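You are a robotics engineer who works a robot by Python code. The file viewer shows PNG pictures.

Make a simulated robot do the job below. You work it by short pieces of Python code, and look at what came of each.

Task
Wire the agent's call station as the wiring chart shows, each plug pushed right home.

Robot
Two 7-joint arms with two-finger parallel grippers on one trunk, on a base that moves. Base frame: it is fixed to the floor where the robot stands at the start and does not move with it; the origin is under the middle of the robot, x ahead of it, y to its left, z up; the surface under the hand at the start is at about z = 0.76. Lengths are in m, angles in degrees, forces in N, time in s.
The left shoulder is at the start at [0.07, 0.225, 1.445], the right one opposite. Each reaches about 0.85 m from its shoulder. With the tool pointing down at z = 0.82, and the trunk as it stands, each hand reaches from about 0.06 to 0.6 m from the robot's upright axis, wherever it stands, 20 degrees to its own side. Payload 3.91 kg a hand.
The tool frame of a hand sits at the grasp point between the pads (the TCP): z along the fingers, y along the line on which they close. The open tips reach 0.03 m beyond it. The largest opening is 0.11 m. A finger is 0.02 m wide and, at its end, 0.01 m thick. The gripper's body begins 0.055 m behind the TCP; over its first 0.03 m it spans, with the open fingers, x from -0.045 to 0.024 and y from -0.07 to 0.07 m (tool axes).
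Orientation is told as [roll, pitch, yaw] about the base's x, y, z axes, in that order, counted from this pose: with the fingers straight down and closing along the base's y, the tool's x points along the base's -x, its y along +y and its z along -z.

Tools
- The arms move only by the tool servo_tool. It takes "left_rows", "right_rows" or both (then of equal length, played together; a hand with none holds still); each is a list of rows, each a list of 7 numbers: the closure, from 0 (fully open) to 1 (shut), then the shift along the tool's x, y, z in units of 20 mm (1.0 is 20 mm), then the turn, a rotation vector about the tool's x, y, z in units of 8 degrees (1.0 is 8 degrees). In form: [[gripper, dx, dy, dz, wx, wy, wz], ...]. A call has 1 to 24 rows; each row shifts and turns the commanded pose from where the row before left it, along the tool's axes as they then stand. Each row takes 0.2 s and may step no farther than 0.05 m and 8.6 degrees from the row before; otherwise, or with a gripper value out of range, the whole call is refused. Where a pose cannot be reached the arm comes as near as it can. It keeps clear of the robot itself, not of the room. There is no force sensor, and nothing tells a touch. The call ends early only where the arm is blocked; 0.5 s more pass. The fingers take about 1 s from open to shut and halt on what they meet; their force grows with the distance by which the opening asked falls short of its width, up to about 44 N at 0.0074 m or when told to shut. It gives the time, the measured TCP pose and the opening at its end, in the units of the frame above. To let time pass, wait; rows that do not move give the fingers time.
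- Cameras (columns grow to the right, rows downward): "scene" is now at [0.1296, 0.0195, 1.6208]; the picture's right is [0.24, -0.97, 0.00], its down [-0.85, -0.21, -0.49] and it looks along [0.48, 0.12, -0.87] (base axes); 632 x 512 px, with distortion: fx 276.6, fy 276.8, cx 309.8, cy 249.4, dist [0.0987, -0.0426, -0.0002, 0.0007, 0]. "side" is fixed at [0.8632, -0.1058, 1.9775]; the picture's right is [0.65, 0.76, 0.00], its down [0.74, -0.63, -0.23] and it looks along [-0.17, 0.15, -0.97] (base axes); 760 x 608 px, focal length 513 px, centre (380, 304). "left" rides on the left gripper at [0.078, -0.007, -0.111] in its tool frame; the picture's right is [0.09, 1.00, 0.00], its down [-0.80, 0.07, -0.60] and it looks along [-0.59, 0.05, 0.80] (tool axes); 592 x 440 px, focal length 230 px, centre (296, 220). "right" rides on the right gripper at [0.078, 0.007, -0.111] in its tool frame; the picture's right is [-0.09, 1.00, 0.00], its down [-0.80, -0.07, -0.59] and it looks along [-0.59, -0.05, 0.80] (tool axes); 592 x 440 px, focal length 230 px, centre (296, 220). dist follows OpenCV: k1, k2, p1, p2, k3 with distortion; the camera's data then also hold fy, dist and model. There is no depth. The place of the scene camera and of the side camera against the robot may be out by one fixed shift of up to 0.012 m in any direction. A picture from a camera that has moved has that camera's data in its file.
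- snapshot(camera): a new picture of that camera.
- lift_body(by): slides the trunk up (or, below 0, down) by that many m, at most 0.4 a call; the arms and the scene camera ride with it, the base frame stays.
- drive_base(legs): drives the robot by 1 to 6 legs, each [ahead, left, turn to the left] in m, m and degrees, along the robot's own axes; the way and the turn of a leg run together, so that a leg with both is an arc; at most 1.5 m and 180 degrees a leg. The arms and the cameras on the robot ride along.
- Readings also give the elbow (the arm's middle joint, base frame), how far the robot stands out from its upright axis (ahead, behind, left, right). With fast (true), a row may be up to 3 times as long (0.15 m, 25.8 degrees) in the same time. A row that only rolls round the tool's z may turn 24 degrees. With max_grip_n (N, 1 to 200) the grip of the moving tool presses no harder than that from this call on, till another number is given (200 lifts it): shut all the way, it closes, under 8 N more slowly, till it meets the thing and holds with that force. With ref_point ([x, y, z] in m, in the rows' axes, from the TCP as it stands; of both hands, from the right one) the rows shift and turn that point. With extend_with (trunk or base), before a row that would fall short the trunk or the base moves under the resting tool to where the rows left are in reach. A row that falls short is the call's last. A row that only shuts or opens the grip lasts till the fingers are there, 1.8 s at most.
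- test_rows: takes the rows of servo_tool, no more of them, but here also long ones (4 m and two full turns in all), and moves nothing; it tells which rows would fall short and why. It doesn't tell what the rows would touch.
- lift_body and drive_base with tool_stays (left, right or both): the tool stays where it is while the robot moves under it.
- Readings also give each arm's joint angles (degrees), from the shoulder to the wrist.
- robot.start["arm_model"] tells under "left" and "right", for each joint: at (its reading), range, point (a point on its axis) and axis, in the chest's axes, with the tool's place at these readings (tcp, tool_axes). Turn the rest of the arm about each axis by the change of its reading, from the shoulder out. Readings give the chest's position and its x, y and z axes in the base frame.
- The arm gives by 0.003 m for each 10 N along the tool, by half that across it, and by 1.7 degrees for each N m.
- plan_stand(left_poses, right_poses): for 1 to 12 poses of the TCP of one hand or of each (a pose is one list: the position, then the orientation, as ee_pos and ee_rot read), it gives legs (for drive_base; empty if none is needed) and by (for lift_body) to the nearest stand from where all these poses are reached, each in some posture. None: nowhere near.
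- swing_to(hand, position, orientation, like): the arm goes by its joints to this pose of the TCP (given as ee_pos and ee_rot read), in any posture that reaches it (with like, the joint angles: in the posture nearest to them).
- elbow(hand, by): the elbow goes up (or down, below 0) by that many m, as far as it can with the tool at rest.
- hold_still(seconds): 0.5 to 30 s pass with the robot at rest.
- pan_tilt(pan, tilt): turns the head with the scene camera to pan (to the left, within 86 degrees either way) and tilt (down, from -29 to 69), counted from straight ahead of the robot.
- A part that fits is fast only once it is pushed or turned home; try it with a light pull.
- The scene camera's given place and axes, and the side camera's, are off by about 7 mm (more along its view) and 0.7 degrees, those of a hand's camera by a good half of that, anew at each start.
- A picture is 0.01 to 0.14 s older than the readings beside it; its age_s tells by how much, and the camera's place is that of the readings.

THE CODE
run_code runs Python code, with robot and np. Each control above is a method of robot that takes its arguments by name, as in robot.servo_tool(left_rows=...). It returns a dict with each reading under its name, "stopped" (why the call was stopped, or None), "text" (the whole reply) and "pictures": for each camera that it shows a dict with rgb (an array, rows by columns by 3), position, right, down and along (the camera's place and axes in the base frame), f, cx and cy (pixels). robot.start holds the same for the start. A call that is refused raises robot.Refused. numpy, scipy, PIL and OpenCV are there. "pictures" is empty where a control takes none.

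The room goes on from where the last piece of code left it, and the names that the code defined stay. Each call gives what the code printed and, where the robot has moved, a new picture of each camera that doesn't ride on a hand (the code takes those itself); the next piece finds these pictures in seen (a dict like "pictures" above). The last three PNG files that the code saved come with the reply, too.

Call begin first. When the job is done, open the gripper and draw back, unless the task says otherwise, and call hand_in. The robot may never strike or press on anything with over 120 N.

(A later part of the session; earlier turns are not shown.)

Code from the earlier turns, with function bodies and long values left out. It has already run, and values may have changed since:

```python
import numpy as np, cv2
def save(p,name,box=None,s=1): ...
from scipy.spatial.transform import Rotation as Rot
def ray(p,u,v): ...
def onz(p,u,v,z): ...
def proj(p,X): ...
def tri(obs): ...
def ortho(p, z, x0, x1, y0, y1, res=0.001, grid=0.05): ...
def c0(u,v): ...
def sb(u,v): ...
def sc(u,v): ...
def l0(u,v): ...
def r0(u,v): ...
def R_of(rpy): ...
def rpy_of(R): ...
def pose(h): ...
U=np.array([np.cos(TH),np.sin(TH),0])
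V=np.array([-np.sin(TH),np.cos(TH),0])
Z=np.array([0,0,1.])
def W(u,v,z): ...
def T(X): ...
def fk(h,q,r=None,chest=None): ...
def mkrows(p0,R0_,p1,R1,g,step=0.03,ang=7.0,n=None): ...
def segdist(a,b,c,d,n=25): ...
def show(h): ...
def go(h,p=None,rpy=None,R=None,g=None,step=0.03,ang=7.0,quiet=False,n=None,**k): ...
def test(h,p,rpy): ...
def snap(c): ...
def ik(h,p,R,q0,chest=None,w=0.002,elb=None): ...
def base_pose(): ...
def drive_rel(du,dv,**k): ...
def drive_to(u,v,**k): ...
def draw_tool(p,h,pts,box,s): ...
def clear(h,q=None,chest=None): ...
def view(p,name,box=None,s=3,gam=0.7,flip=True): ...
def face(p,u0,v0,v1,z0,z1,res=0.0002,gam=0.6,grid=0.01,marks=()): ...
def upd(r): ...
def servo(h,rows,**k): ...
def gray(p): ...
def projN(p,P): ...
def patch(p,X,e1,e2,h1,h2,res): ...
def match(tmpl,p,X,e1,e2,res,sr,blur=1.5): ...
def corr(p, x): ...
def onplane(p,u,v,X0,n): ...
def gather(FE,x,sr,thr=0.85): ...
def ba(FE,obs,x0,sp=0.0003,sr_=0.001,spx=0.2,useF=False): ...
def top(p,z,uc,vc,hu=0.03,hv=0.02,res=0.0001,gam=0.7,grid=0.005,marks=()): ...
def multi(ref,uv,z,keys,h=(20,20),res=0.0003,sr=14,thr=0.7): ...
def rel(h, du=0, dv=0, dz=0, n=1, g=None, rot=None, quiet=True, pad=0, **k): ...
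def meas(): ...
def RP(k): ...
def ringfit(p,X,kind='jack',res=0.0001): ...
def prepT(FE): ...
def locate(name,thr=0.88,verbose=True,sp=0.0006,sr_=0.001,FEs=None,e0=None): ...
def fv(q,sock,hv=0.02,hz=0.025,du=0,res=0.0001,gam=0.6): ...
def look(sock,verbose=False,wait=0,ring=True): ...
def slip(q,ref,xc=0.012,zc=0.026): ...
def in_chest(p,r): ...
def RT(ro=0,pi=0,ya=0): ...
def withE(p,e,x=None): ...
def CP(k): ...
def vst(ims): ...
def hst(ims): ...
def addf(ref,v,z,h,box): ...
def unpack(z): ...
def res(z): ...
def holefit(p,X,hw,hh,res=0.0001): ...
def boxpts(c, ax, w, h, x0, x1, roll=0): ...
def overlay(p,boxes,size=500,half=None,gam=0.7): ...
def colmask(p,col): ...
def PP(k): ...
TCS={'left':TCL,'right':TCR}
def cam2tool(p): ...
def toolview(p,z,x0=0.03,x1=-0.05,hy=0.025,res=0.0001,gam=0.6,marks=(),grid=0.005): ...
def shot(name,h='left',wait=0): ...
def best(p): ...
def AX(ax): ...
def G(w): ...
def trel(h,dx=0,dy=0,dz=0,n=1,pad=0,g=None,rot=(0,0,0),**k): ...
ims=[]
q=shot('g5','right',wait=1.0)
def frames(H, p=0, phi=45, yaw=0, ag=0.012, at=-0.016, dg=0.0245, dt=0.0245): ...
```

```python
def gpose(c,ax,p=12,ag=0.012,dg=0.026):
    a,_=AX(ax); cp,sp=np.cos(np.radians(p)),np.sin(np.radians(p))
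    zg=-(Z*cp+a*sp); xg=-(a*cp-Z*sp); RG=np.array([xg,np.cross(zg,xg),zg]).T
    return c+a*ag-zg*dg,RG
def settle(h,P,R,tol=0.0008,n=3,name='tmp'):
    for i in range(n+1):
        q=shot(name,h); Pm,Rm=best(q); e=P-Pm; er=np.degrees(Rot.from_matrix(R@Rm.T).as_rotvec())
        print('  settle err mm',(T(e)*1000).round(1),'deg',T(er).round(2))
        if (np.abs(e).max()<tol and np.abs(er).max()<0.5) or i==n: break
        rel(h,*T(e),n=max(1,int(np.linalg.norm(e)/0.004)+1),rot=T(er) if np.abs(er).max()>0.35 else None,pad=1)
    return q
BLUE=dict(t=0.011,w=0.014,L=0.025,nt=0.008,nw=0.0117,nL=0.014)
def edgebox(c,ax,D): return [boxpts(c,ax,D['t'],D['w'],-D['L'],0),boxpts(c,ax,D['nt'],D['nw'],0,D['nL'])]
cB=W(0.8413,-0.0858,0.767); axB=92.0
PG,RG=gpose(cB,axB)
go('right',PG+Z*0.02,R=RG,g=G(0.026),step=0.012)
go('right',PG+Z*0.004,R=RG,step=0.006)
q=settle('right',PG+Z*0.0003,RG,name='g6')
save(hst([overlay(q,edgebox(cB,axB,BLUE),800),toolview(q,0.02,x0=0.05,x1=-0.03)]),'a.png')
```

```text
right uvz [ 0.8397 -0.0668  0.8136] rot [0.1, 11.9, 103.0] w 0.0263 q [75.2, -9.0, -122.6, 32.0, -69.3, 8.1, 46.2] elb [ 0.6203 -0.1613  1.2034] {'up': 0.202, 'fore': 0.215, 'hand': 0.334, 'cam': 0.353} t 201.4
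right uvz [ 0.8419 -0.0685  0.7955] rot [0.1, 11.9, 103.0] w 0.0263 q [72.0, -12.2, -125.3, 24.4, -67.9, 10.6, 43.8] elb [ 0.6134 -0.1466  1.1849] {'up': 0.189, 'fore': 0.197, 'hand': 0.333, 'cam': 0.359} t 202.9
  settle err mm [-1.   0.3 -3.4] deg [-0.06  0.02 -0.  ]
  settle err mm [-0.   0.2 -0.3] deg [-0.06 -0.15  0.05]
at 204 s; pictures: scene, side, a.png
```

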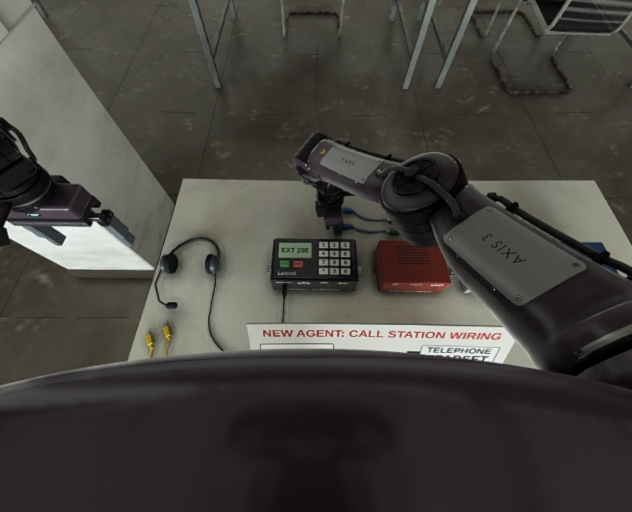

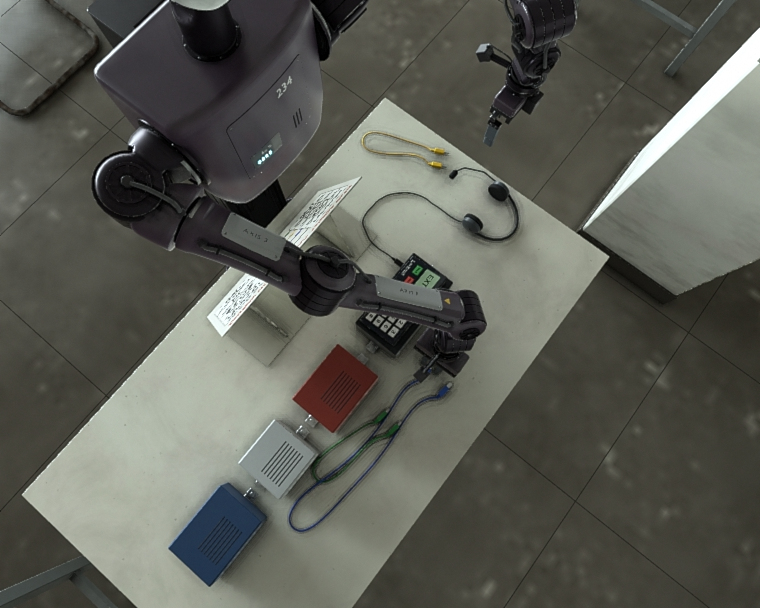

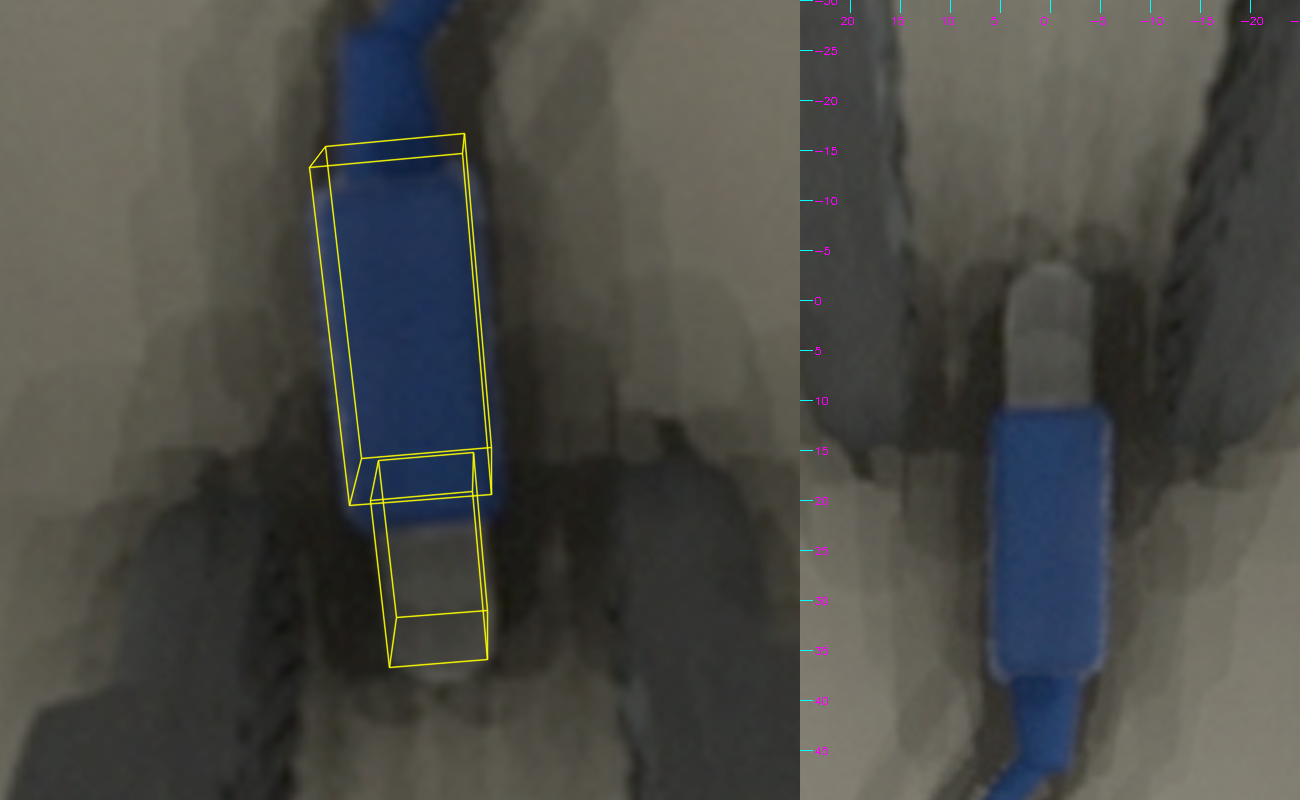

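```python
a,s_=AX(axB)
rel('right',*T(a*0.003),pad=1)
q=shot('g7','right')
def toolbox(h,cen,a,t,D):
    w=np.cross(a,t)
    f=lambda tt,ww,x0,x1: np.array([cen+a*x+t*y*tt/2+w*z*ww/2 for x in (x0,x1) for y in (-1,1) for z in (-1,1)])
    return [f(D['t'],D['w'],-D['L'],0),f(D['nt'],D['nw'],0,D['nL'])]
def tcam(p):
    q=dict(TCS[p['hand']]); q['rgb']=p['rgb']; q.pop('g',None); return q
def fingers(w): return [np.array([[x,s*(w/2+y),z] for x in (-0.01,0.01) for y in (0,0.01) for z in (0.0,0.03)]) for s in (-1,1)]
P,R=best(q); print(T(P))
save(hst([toolview(q,0.021,x0=0.05,x1=-0.03),toolview(q,0.03,x0=0.05,x1=-0.03)]),'a.png')
```

```text
[ 0.8406 -0.0648  0.7919]
at 204 s; pictures: scene, side, a.png
```

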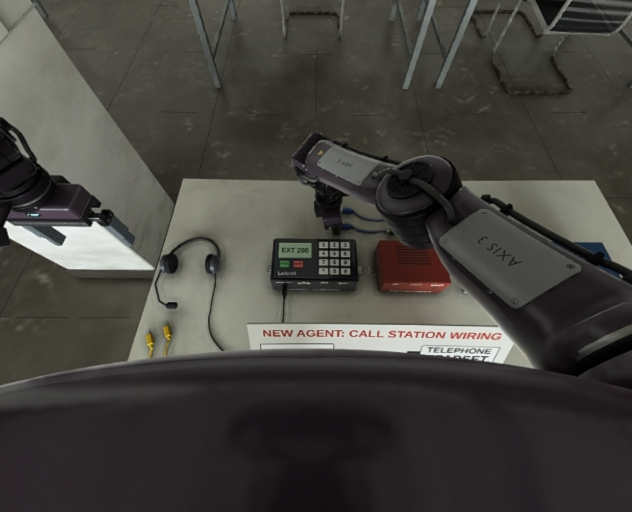

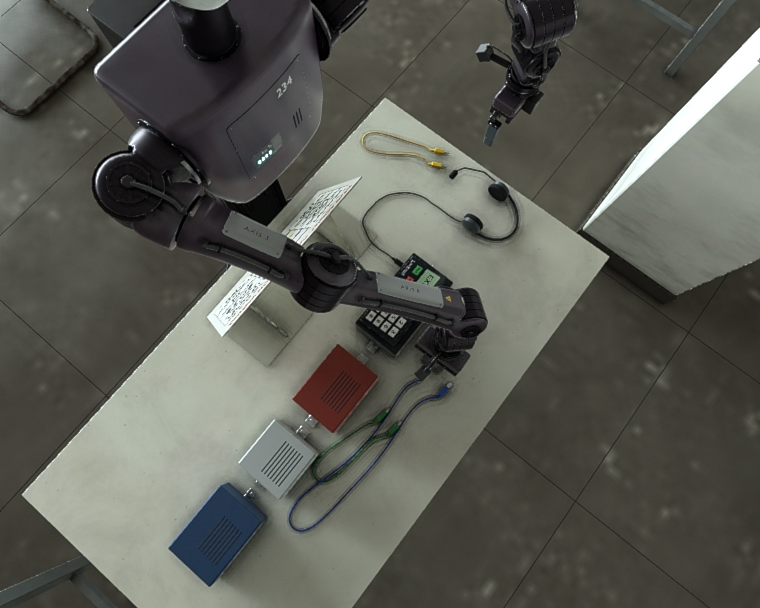

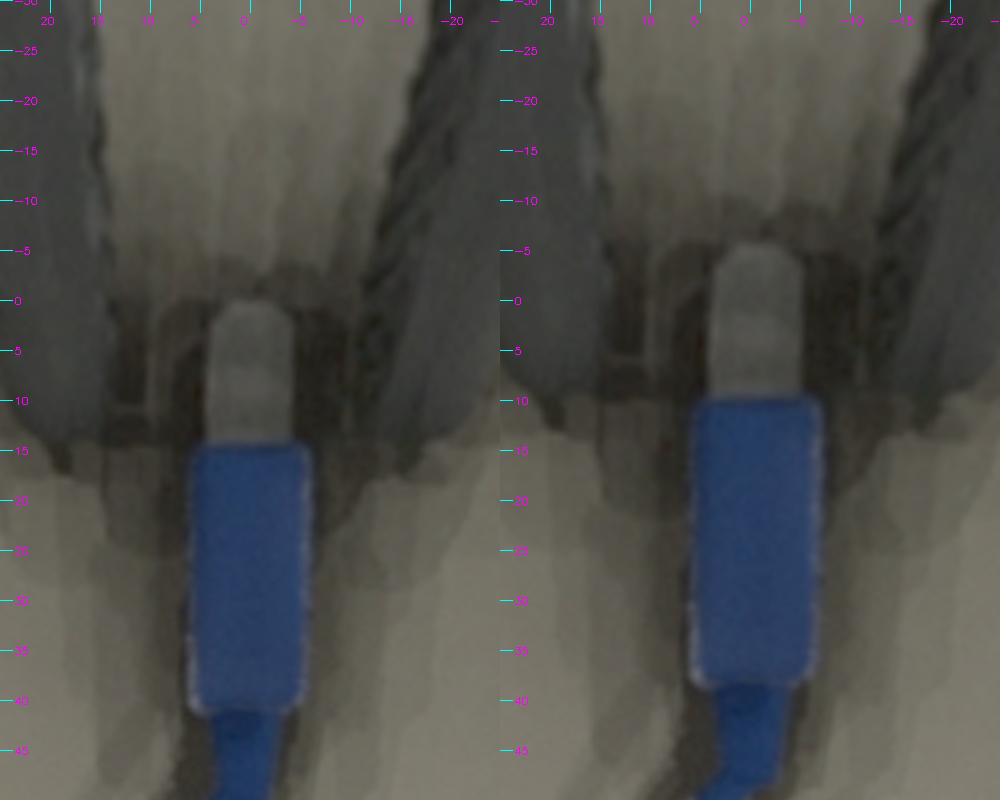

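```python
rel('right',*T(-a*0.001),pad=1)
rel('right',g=G(0.013),pad=2); rel('right',g=1.0,pad=2,quiet=False)
qa=shot('g8','right'); Pg0,Rg0=best(qa)
rel('right',0,0,0.03,n=4,quiet=False); qb=shot('g9','right')
rel('right',-0.01,-0.01,0.10,n=8,quiet=False); qc=shot('g10','right',wait=0.5)
save(hst([toolview(x,0.021,x0=0.06,x1=-0.02) for x in (qa,qb,qc)]),'a.png'); view(qc,'b.png',s=2)
```

```text
right uvz [ 0.8411 -0.0667  0.7911] rot [0.2, 12.1, 103.0] w 0.0067 q [70.4, -14.2, -127.0, 20.4, -67.8, 12.3, 42.9] elb [ 0.6077 -0.1333  1.1781] {'up': 0.182, 'fore': 0.188, 'hand': 0.332, 'cam': 0.36} t 207.2
right uvz [ 0.84   -0.0661  0.8211] rot [0.2, 12.1, 103.0] w 0.0067 q [76.2, -8.0, -120.8, 33.9, -70.6, 6.8, 46.3] elb [ 0.6254 -0.1665  1.2058] {'up': 0.207, 'fore': 0.221, 'hand': 0.335, 'cam': 0.351} t 209.1
right uvz [ 0.8307 -0.0774  0.921 ] rot [0.2, 12.2, 103.0] w 0.0067 q [93.4, 1.8, -121.7, 60.5, -74.0, 11.8, 58.0] elb [ 0.6409 -0.2176  1.2945] {'up': 0.264, 'fore': 0.305, 'hand': 0.327, 'cam': 0.337} t 211.3
at 212 s; pictures: scene, side, a.png, b.png
```

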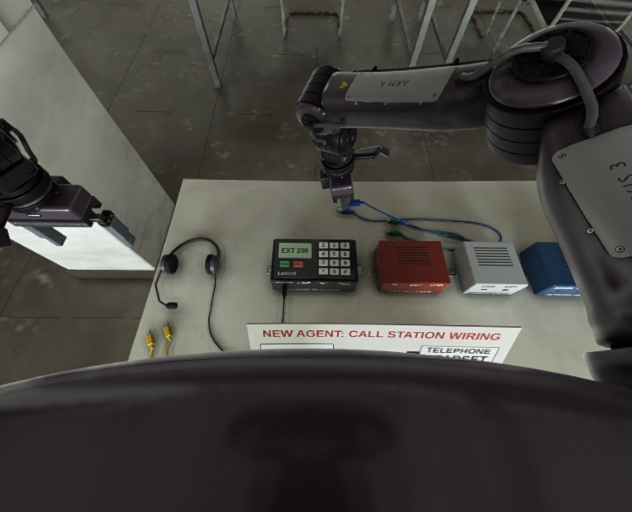

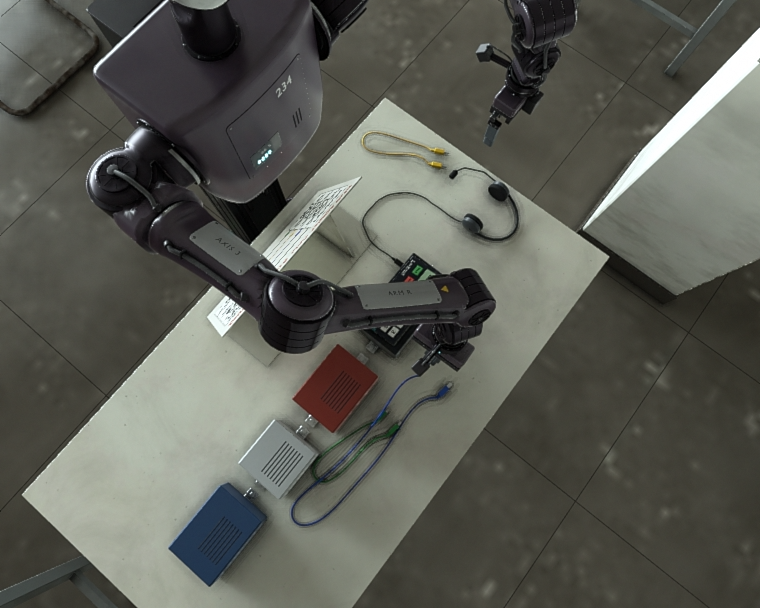

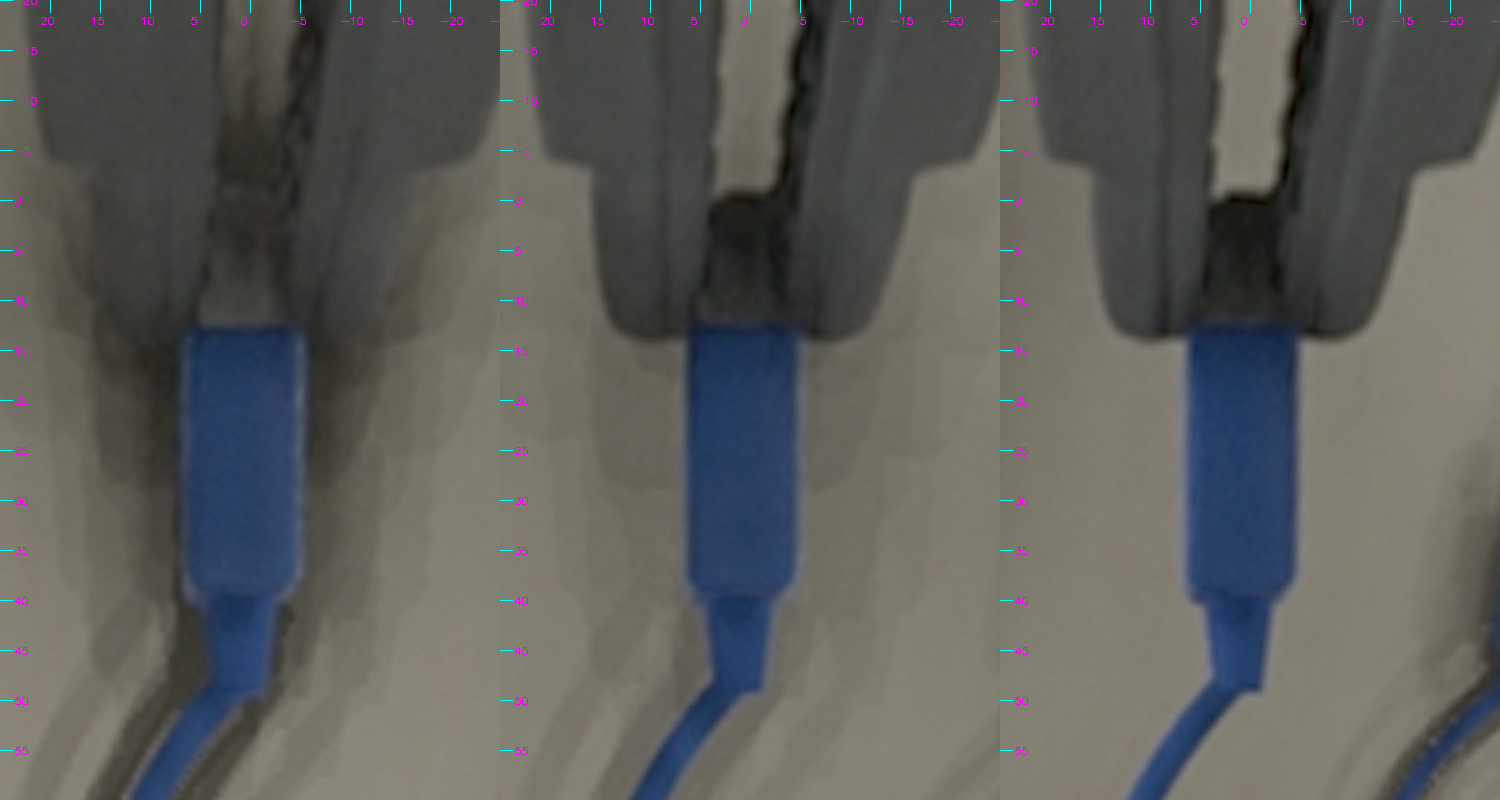

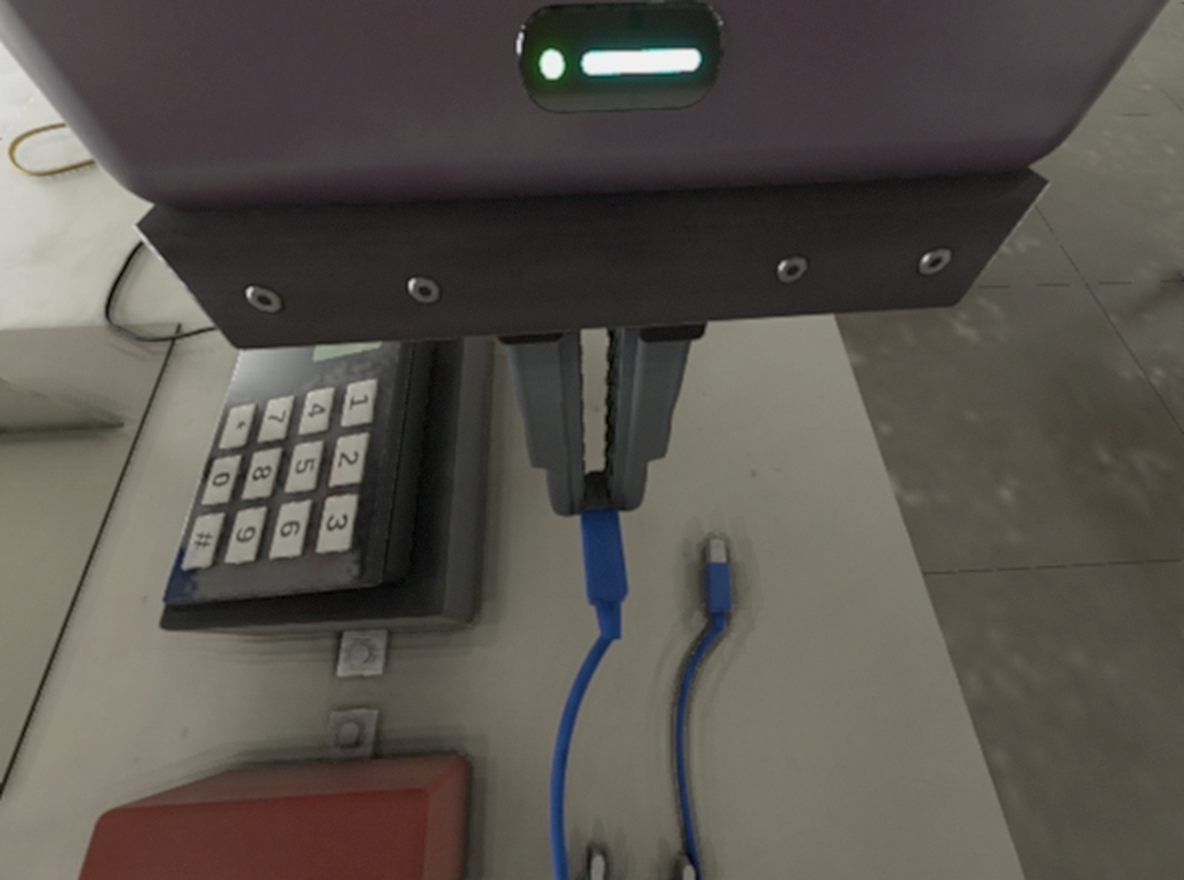

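```python
def held(p,cen):
    cp,sp=np.cos(np.radians(p)),np.sin(np.radians(p))
    a=np.array([-cp,0,-sp]); w=np.array([sp,0,-cp]); return dict(c=np.array(cen),a=a,w=w,t=np.cross(w,a))
HG=held(12,[0.0114,0.0007,0.0271])
def giver_pose(H,HG,phi=45,yaw=0):
    Ry=Rot.from_euler('z',yaw,degrees=True).as_matrix(); a=Ry@U; l=Ry@V
    w=np.cos(np.radians(phi))*Z-np.sin(np.radians(phi))*l; t=np.cross(w,a)
    R=np.array([a,t,w]).T@np.array([HG['a'],HG['t'],HG['w']])
    return H-R@HG['c'],R
def plug_world(q,HG):
    P,R=best(q); return P+R@HG['c'],R@HG['a'],R@HG['t']
def taker_pose(c,a,t,at=-0.0165,dt=0.0245):
    zt=-t; xt=-a; R=np.array([xt,np.cross(zt,xt),zt]).T
    return c+a*at-zt*dt,R
H=W(0.73,-0.04,0.97)
PG,RG=giver_pose(H,HG)
go('right',W(0.80,-0.06,1.0),R=RT(0,12,50),step=0.02)
go('right',PG,R=RG,step=0.02,ang=6)
qr=shot('ho0','right',wait=0.5); c_,a_,t_=plug_world(qr,HG); print(T(c_),T(a_),T(t_))
PK,RK=taker_pose(c_,a_,t_)
go('left',PK-RK[:,2]*0.12,R=RK,g=G(0.032),step=0.025,ang=6)
go('left',PK-RK[:,2]*0.05,R=RK,step=0.015)
ql_=shot('ho1','left',wait=0.5); qr=shot('ho2','right')
save(hst([view(ql_,None,(146,40,446,300),2.7),view(qr,None,(146,40,446,300),2.7)]),'a.png')
save(hst([overlay(ql_,toolbox('left',c_,a_,t_,BLUE),700),overlay(qr,toolbox('left',c_,a_,t_,BLUE),700)]),'b.png')
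```

```text
right uvz [ 0.8002 -0.0604  1.0012] rot [-0.3, 11.9, 60.7] w 0.0067 q [107.2, 1.1, -126.1, 69.5, -74.6, 31.4, 104.4] elb [ 0.6323 -0.2123  1.3666] {'up': 0.289, 'fore': 0.356, 'hand': 0.302, 'cam': 0.283} t 213.5
right uvz [ 0.7463 -0.0572  0.9863] rot [46.0, 8.4, 19.8] w 0.0067 q [82.8, 44.2, -99.2, 92.4, -48.7, 33.0, 140.1] elb [ 0.5713 -0.419   1.2562] {'up': 0.239, 'fore': 0.246, 'hand': 0.25, 'cam': 0.192} t 216.4
[ 0.728 -0.041  0.97 ] [ 1.      0.0006 -0.0007] [0.0001 0.7028 0.7114]
left uvz [0.7128 0.0601 1.0729] rot [-44.7, 0.3, 11.4] w 0.0315 q [104.1, 55.5, -111.6, 116.4, -36.5, 23.0, 159.3] elb [0.5191 0.4616 1.3283] {'up': 0.328, 'fore': 0.331, 'hand': 0.219, 'cam': 0.186} t 220.5
left uvz [0.711  0.0108 1.0225] rot [-44.7, -0.1, 10.9] w 0.0315 q [97.7, 45.8, -113.4, 112.7, -29.8, 15.8, 160.0] elb [0.5562 0.4273 1.3095] {'up': 0.325, 'fore': 0.285, 'hand': 0.213, 'cam': 0.149} t 222.2
at 223 s; pictures: scene, side, a.png, b.png
```

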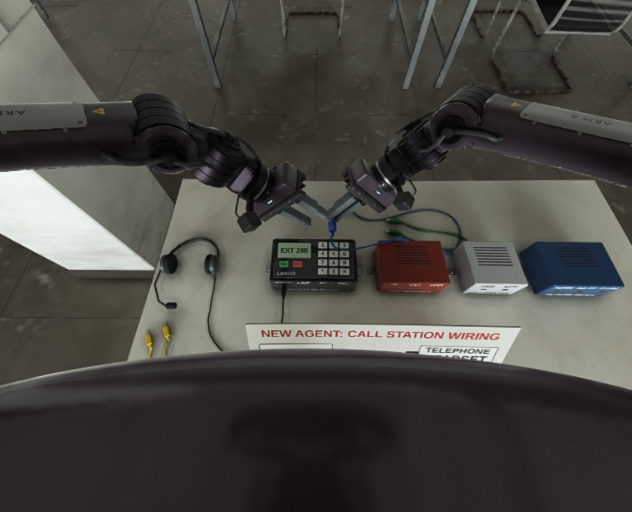

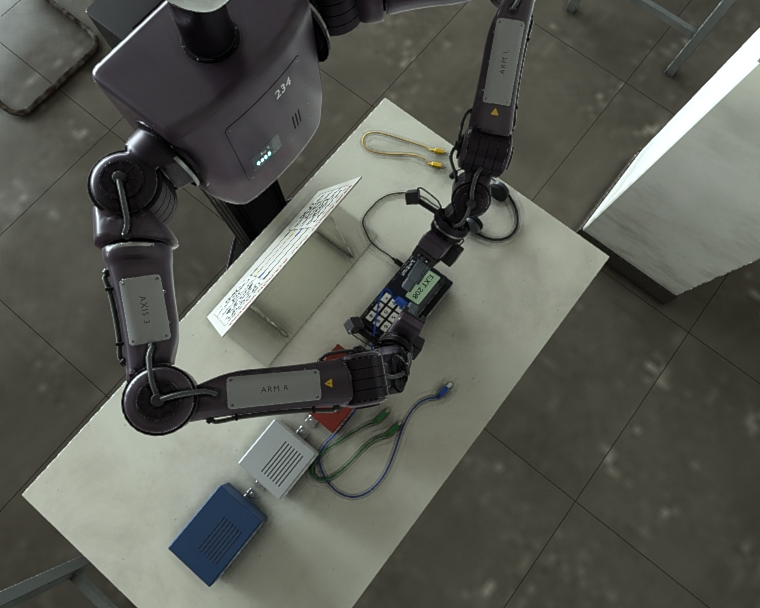

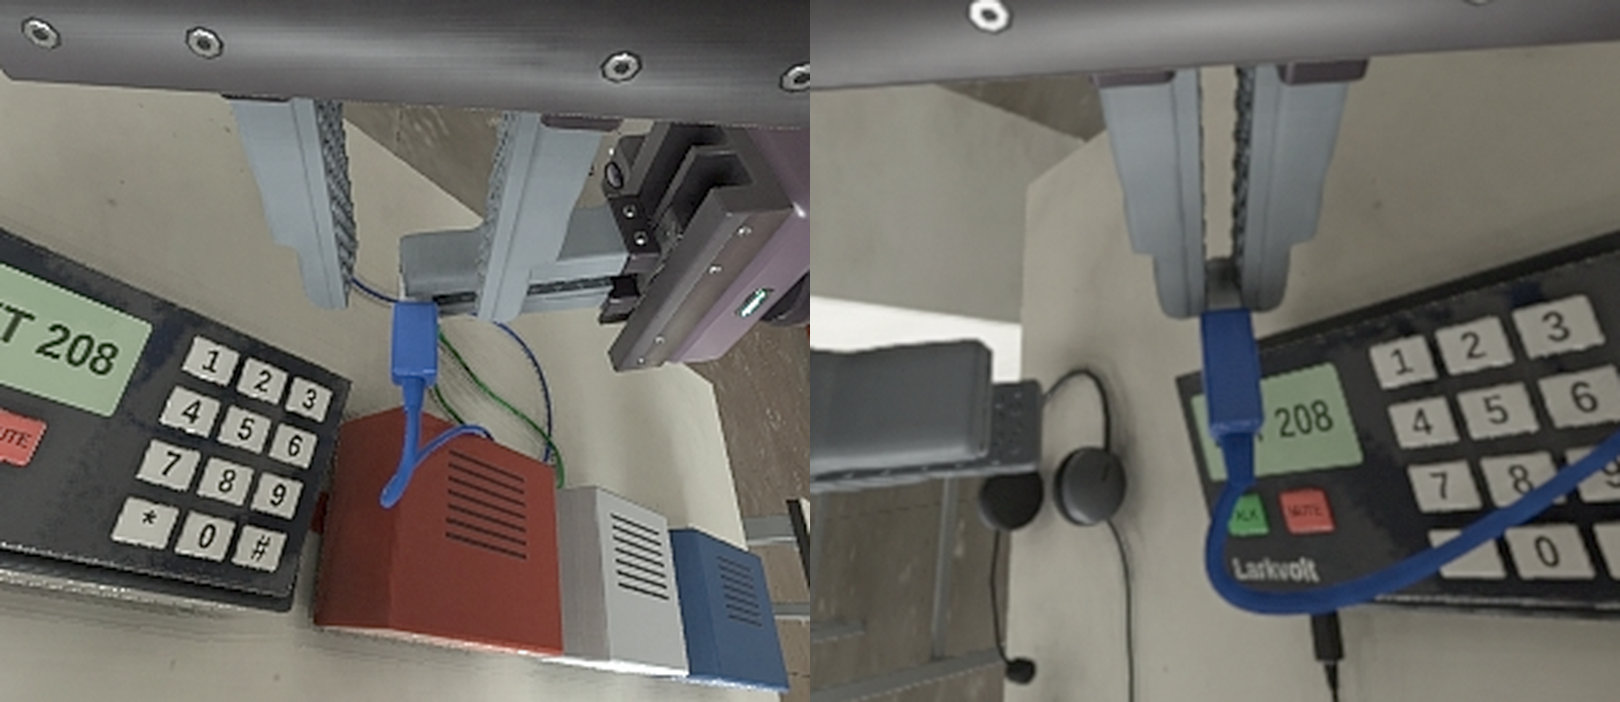

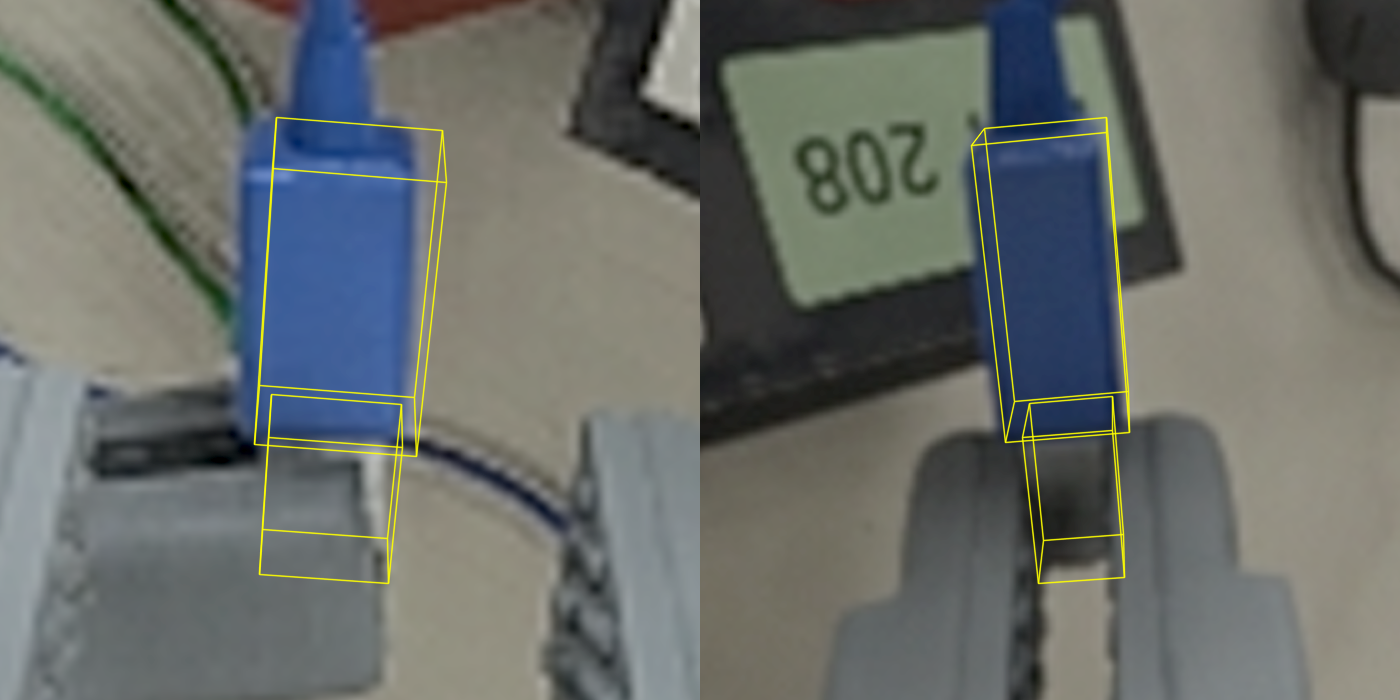

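```python
trel('left',0.0,-0.0015,0.028,n=4,pad=1)
ql_=shot('ho3','left'); qr=shot('ho4','right'); show('left')
P,R=best(ql_); c_,a_,t_=plug_world(qr,HG); ct=R.T@(c_-P); print(ct)
save(hst([toolview(ql_,ct[2]-0.0055,x0=0.04,x1=-0.04),toolview(qr,0.02,x0=0.06,x1=-0.02,hy=0.045)]),'a.png')
```

```text
left uvz [ 0.7124 -0.0097  1.0034] rot [-44.7, -0.1, 11.0] w 0.0315 q [94.3, 41.8, -113.2, 110.2, -28.1, 13.1, 159.9] elb [0.5706 0.4129 1.2944] {'up': 0.323, 'fore': 0.269, 'hand': 0.212, 'cam': 0.139} t 224.4
[-0.0163  0.001   0.0457]
at 224 s; pictures: scene, side, a.png
```

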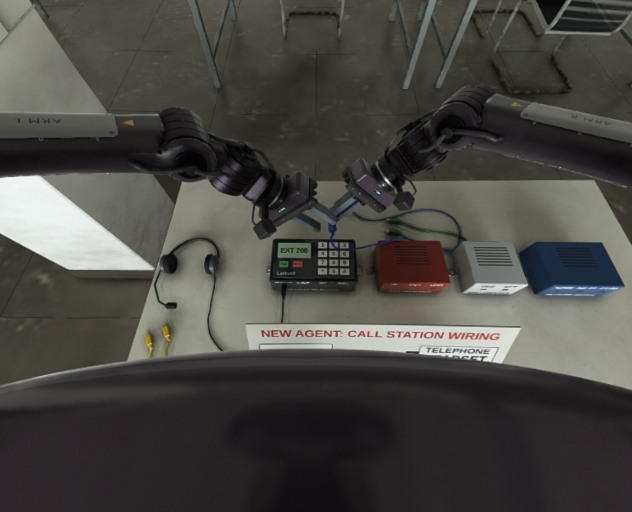

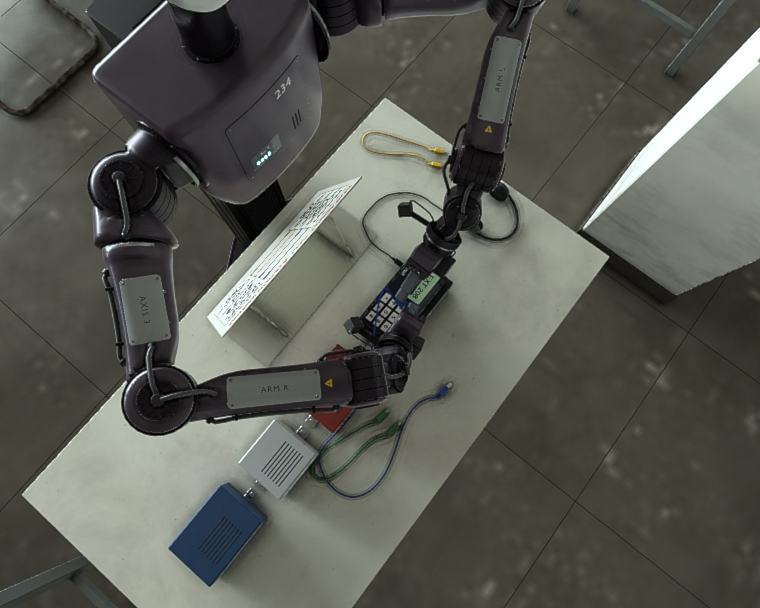

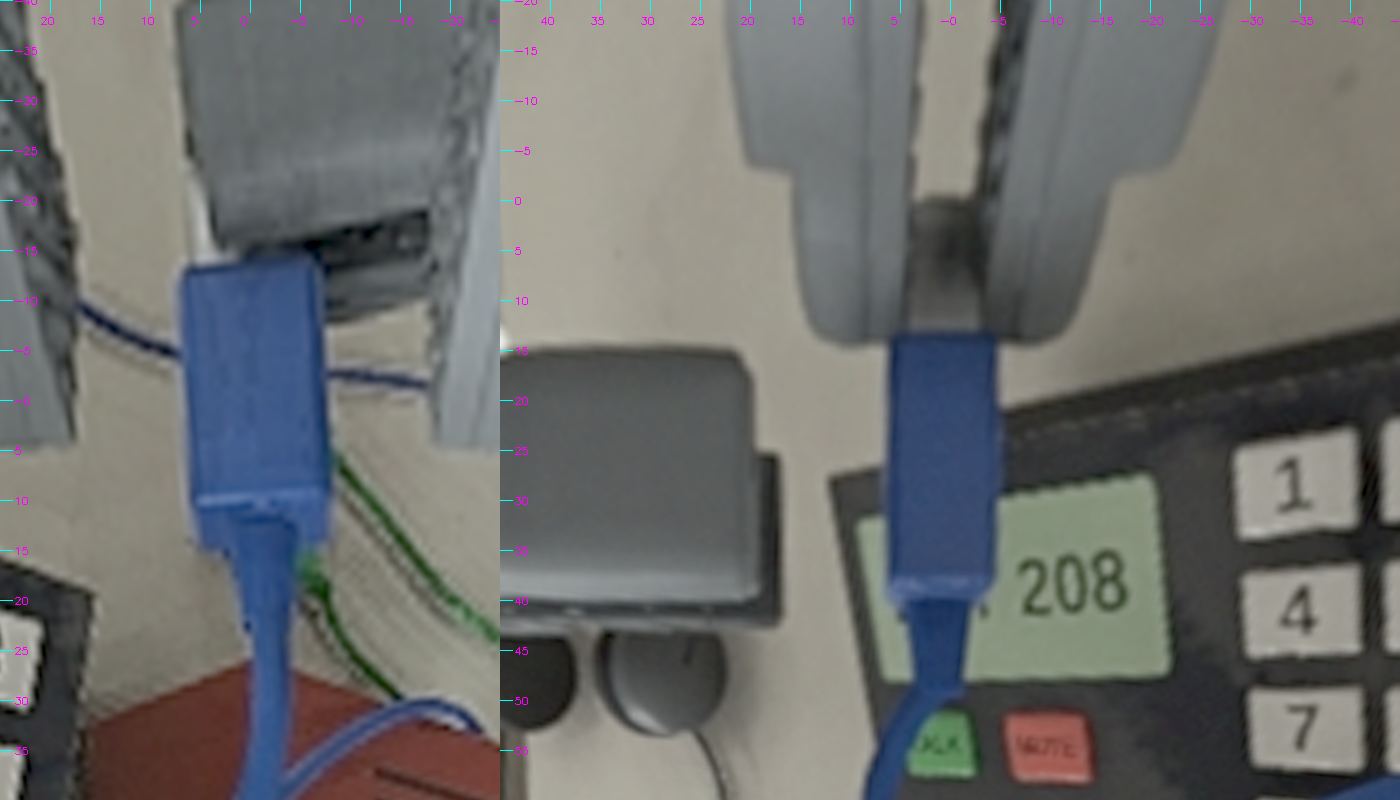

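```python
trel('left',0.0015,0,0.0222,n=5,pad=1)
ql_=shot('ho5','left'); qr=shot('ho6','right'); show('left')
save(hst([toolview(ql_,0.0195,x0=0.04,x1=-0.04),toolview(qr,0.02,x0=0.06,x1=-0.02,hy=0.045)]),'a.png')
```

```text
left uvz [ 0.709  -0.0248  0.9883] rot [-44.7, -0.1, 10.9] w 0.0315 q [91.2, 38.8, -112.9, 108.3, -27.0, 10.9, 159.3] elb [0.582  0.3974 1.2888] {'up': 0.323, 'fore': 0.256, 'hand': 0.208, 'cam': 0.13} t 225.9
at 226 s; pictures: scene, side, a.png
```

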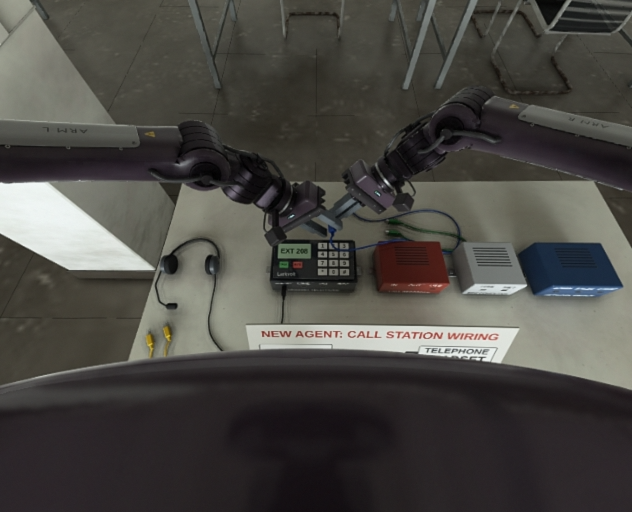

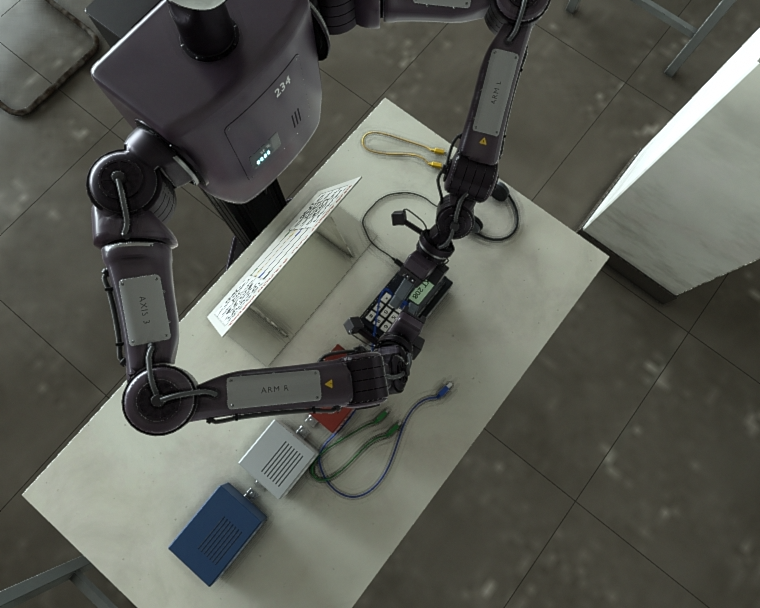

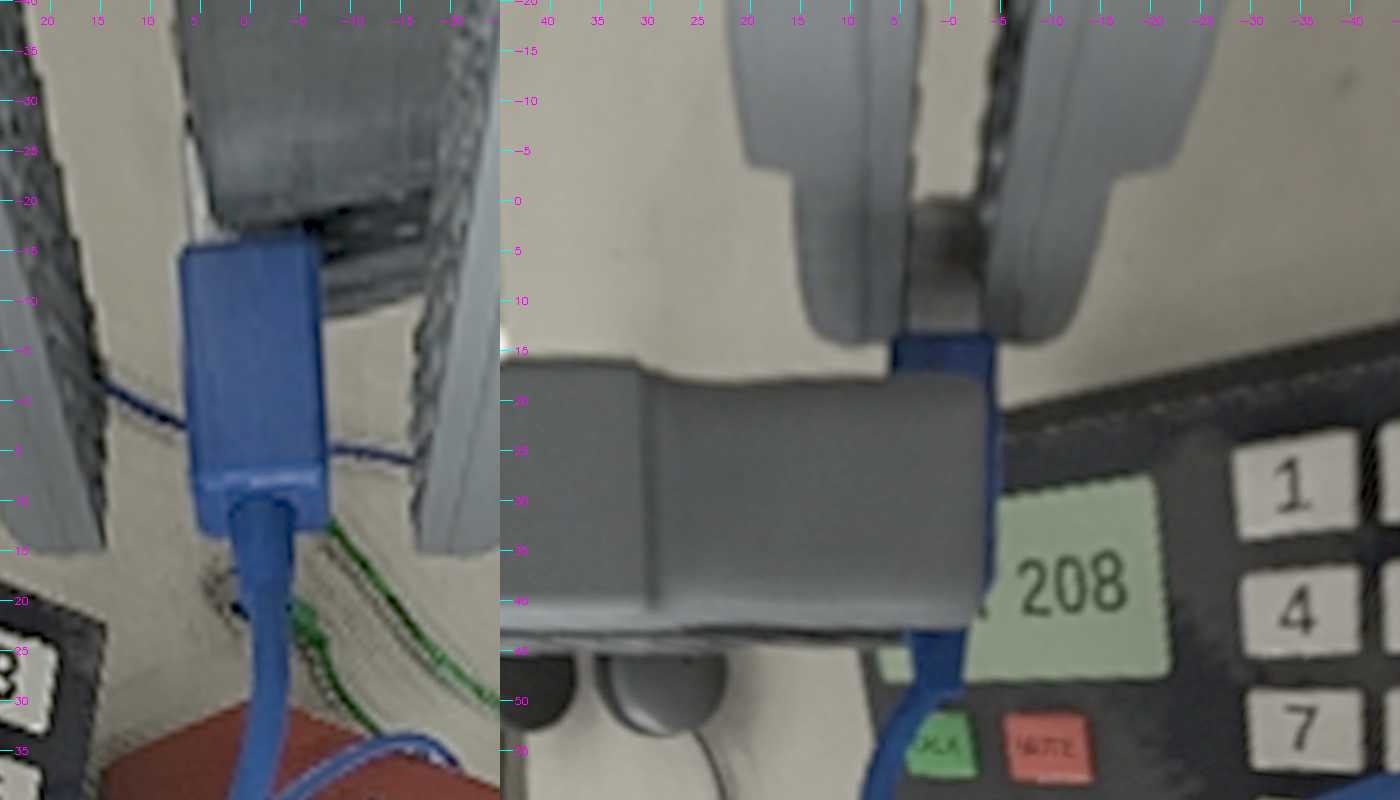

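```python
trel('left',0.0,0,0.002,n=1,pad=1)
trel('left',g=G(0.018),pad=2); trel('left',g=1.0,pad=2); show('left')
q1=shot('ho7','left')
trel('right',g=G(0.03),pad=3); show('right')
q2=shot('ho8','left'); qr1=shot('ho9','right')
trel('right',-0.004,0,-0.022,n=3,pad=1)
q3=shot('ho10','left'); qr2=shot('ho11','right')
save(hst([toolview(x,0.0195,x0=0.04,x1=-0.04) for x in (q1,q2,q3)]),'a.png')
save(hst([toolview(qr1,0.02,x0=0.06,x1=-0.02,hy=0.04),toolview(qr2,0.042,x0=0.06,x1=-0.02,hy=0.04)]),'b.png')
```

```text
left uvz [ 0.7086 -0.0251  0.9864] rot [-44.6, 0.1, 11.1] w 0.0141 q [90.9, 38.5, -112.9, 107.9, -27.0, 10.9, 159.3] elb [0.5849 0.3965 1.2866] {'up': 0.323, 'fore': 0.255, 'hand': 0.208, 'cam': 0.13} t 229.0
right uvz [ 0.745  -0.0567  0.9846] rot [46.0, 8.4, 19.6] w 0.0299 q [81.3, 44.0, -97.7, 92.0, -49.7, 32.2, 139.3] elb [ 0.5717 -0.4188  1.2525] {'up': 0.237, 'fore': 0.245, 'hand': 0.251, 'cam': 0.192} t 231.0
at 232 s; pictures: scene, side, a.png, b.png
```

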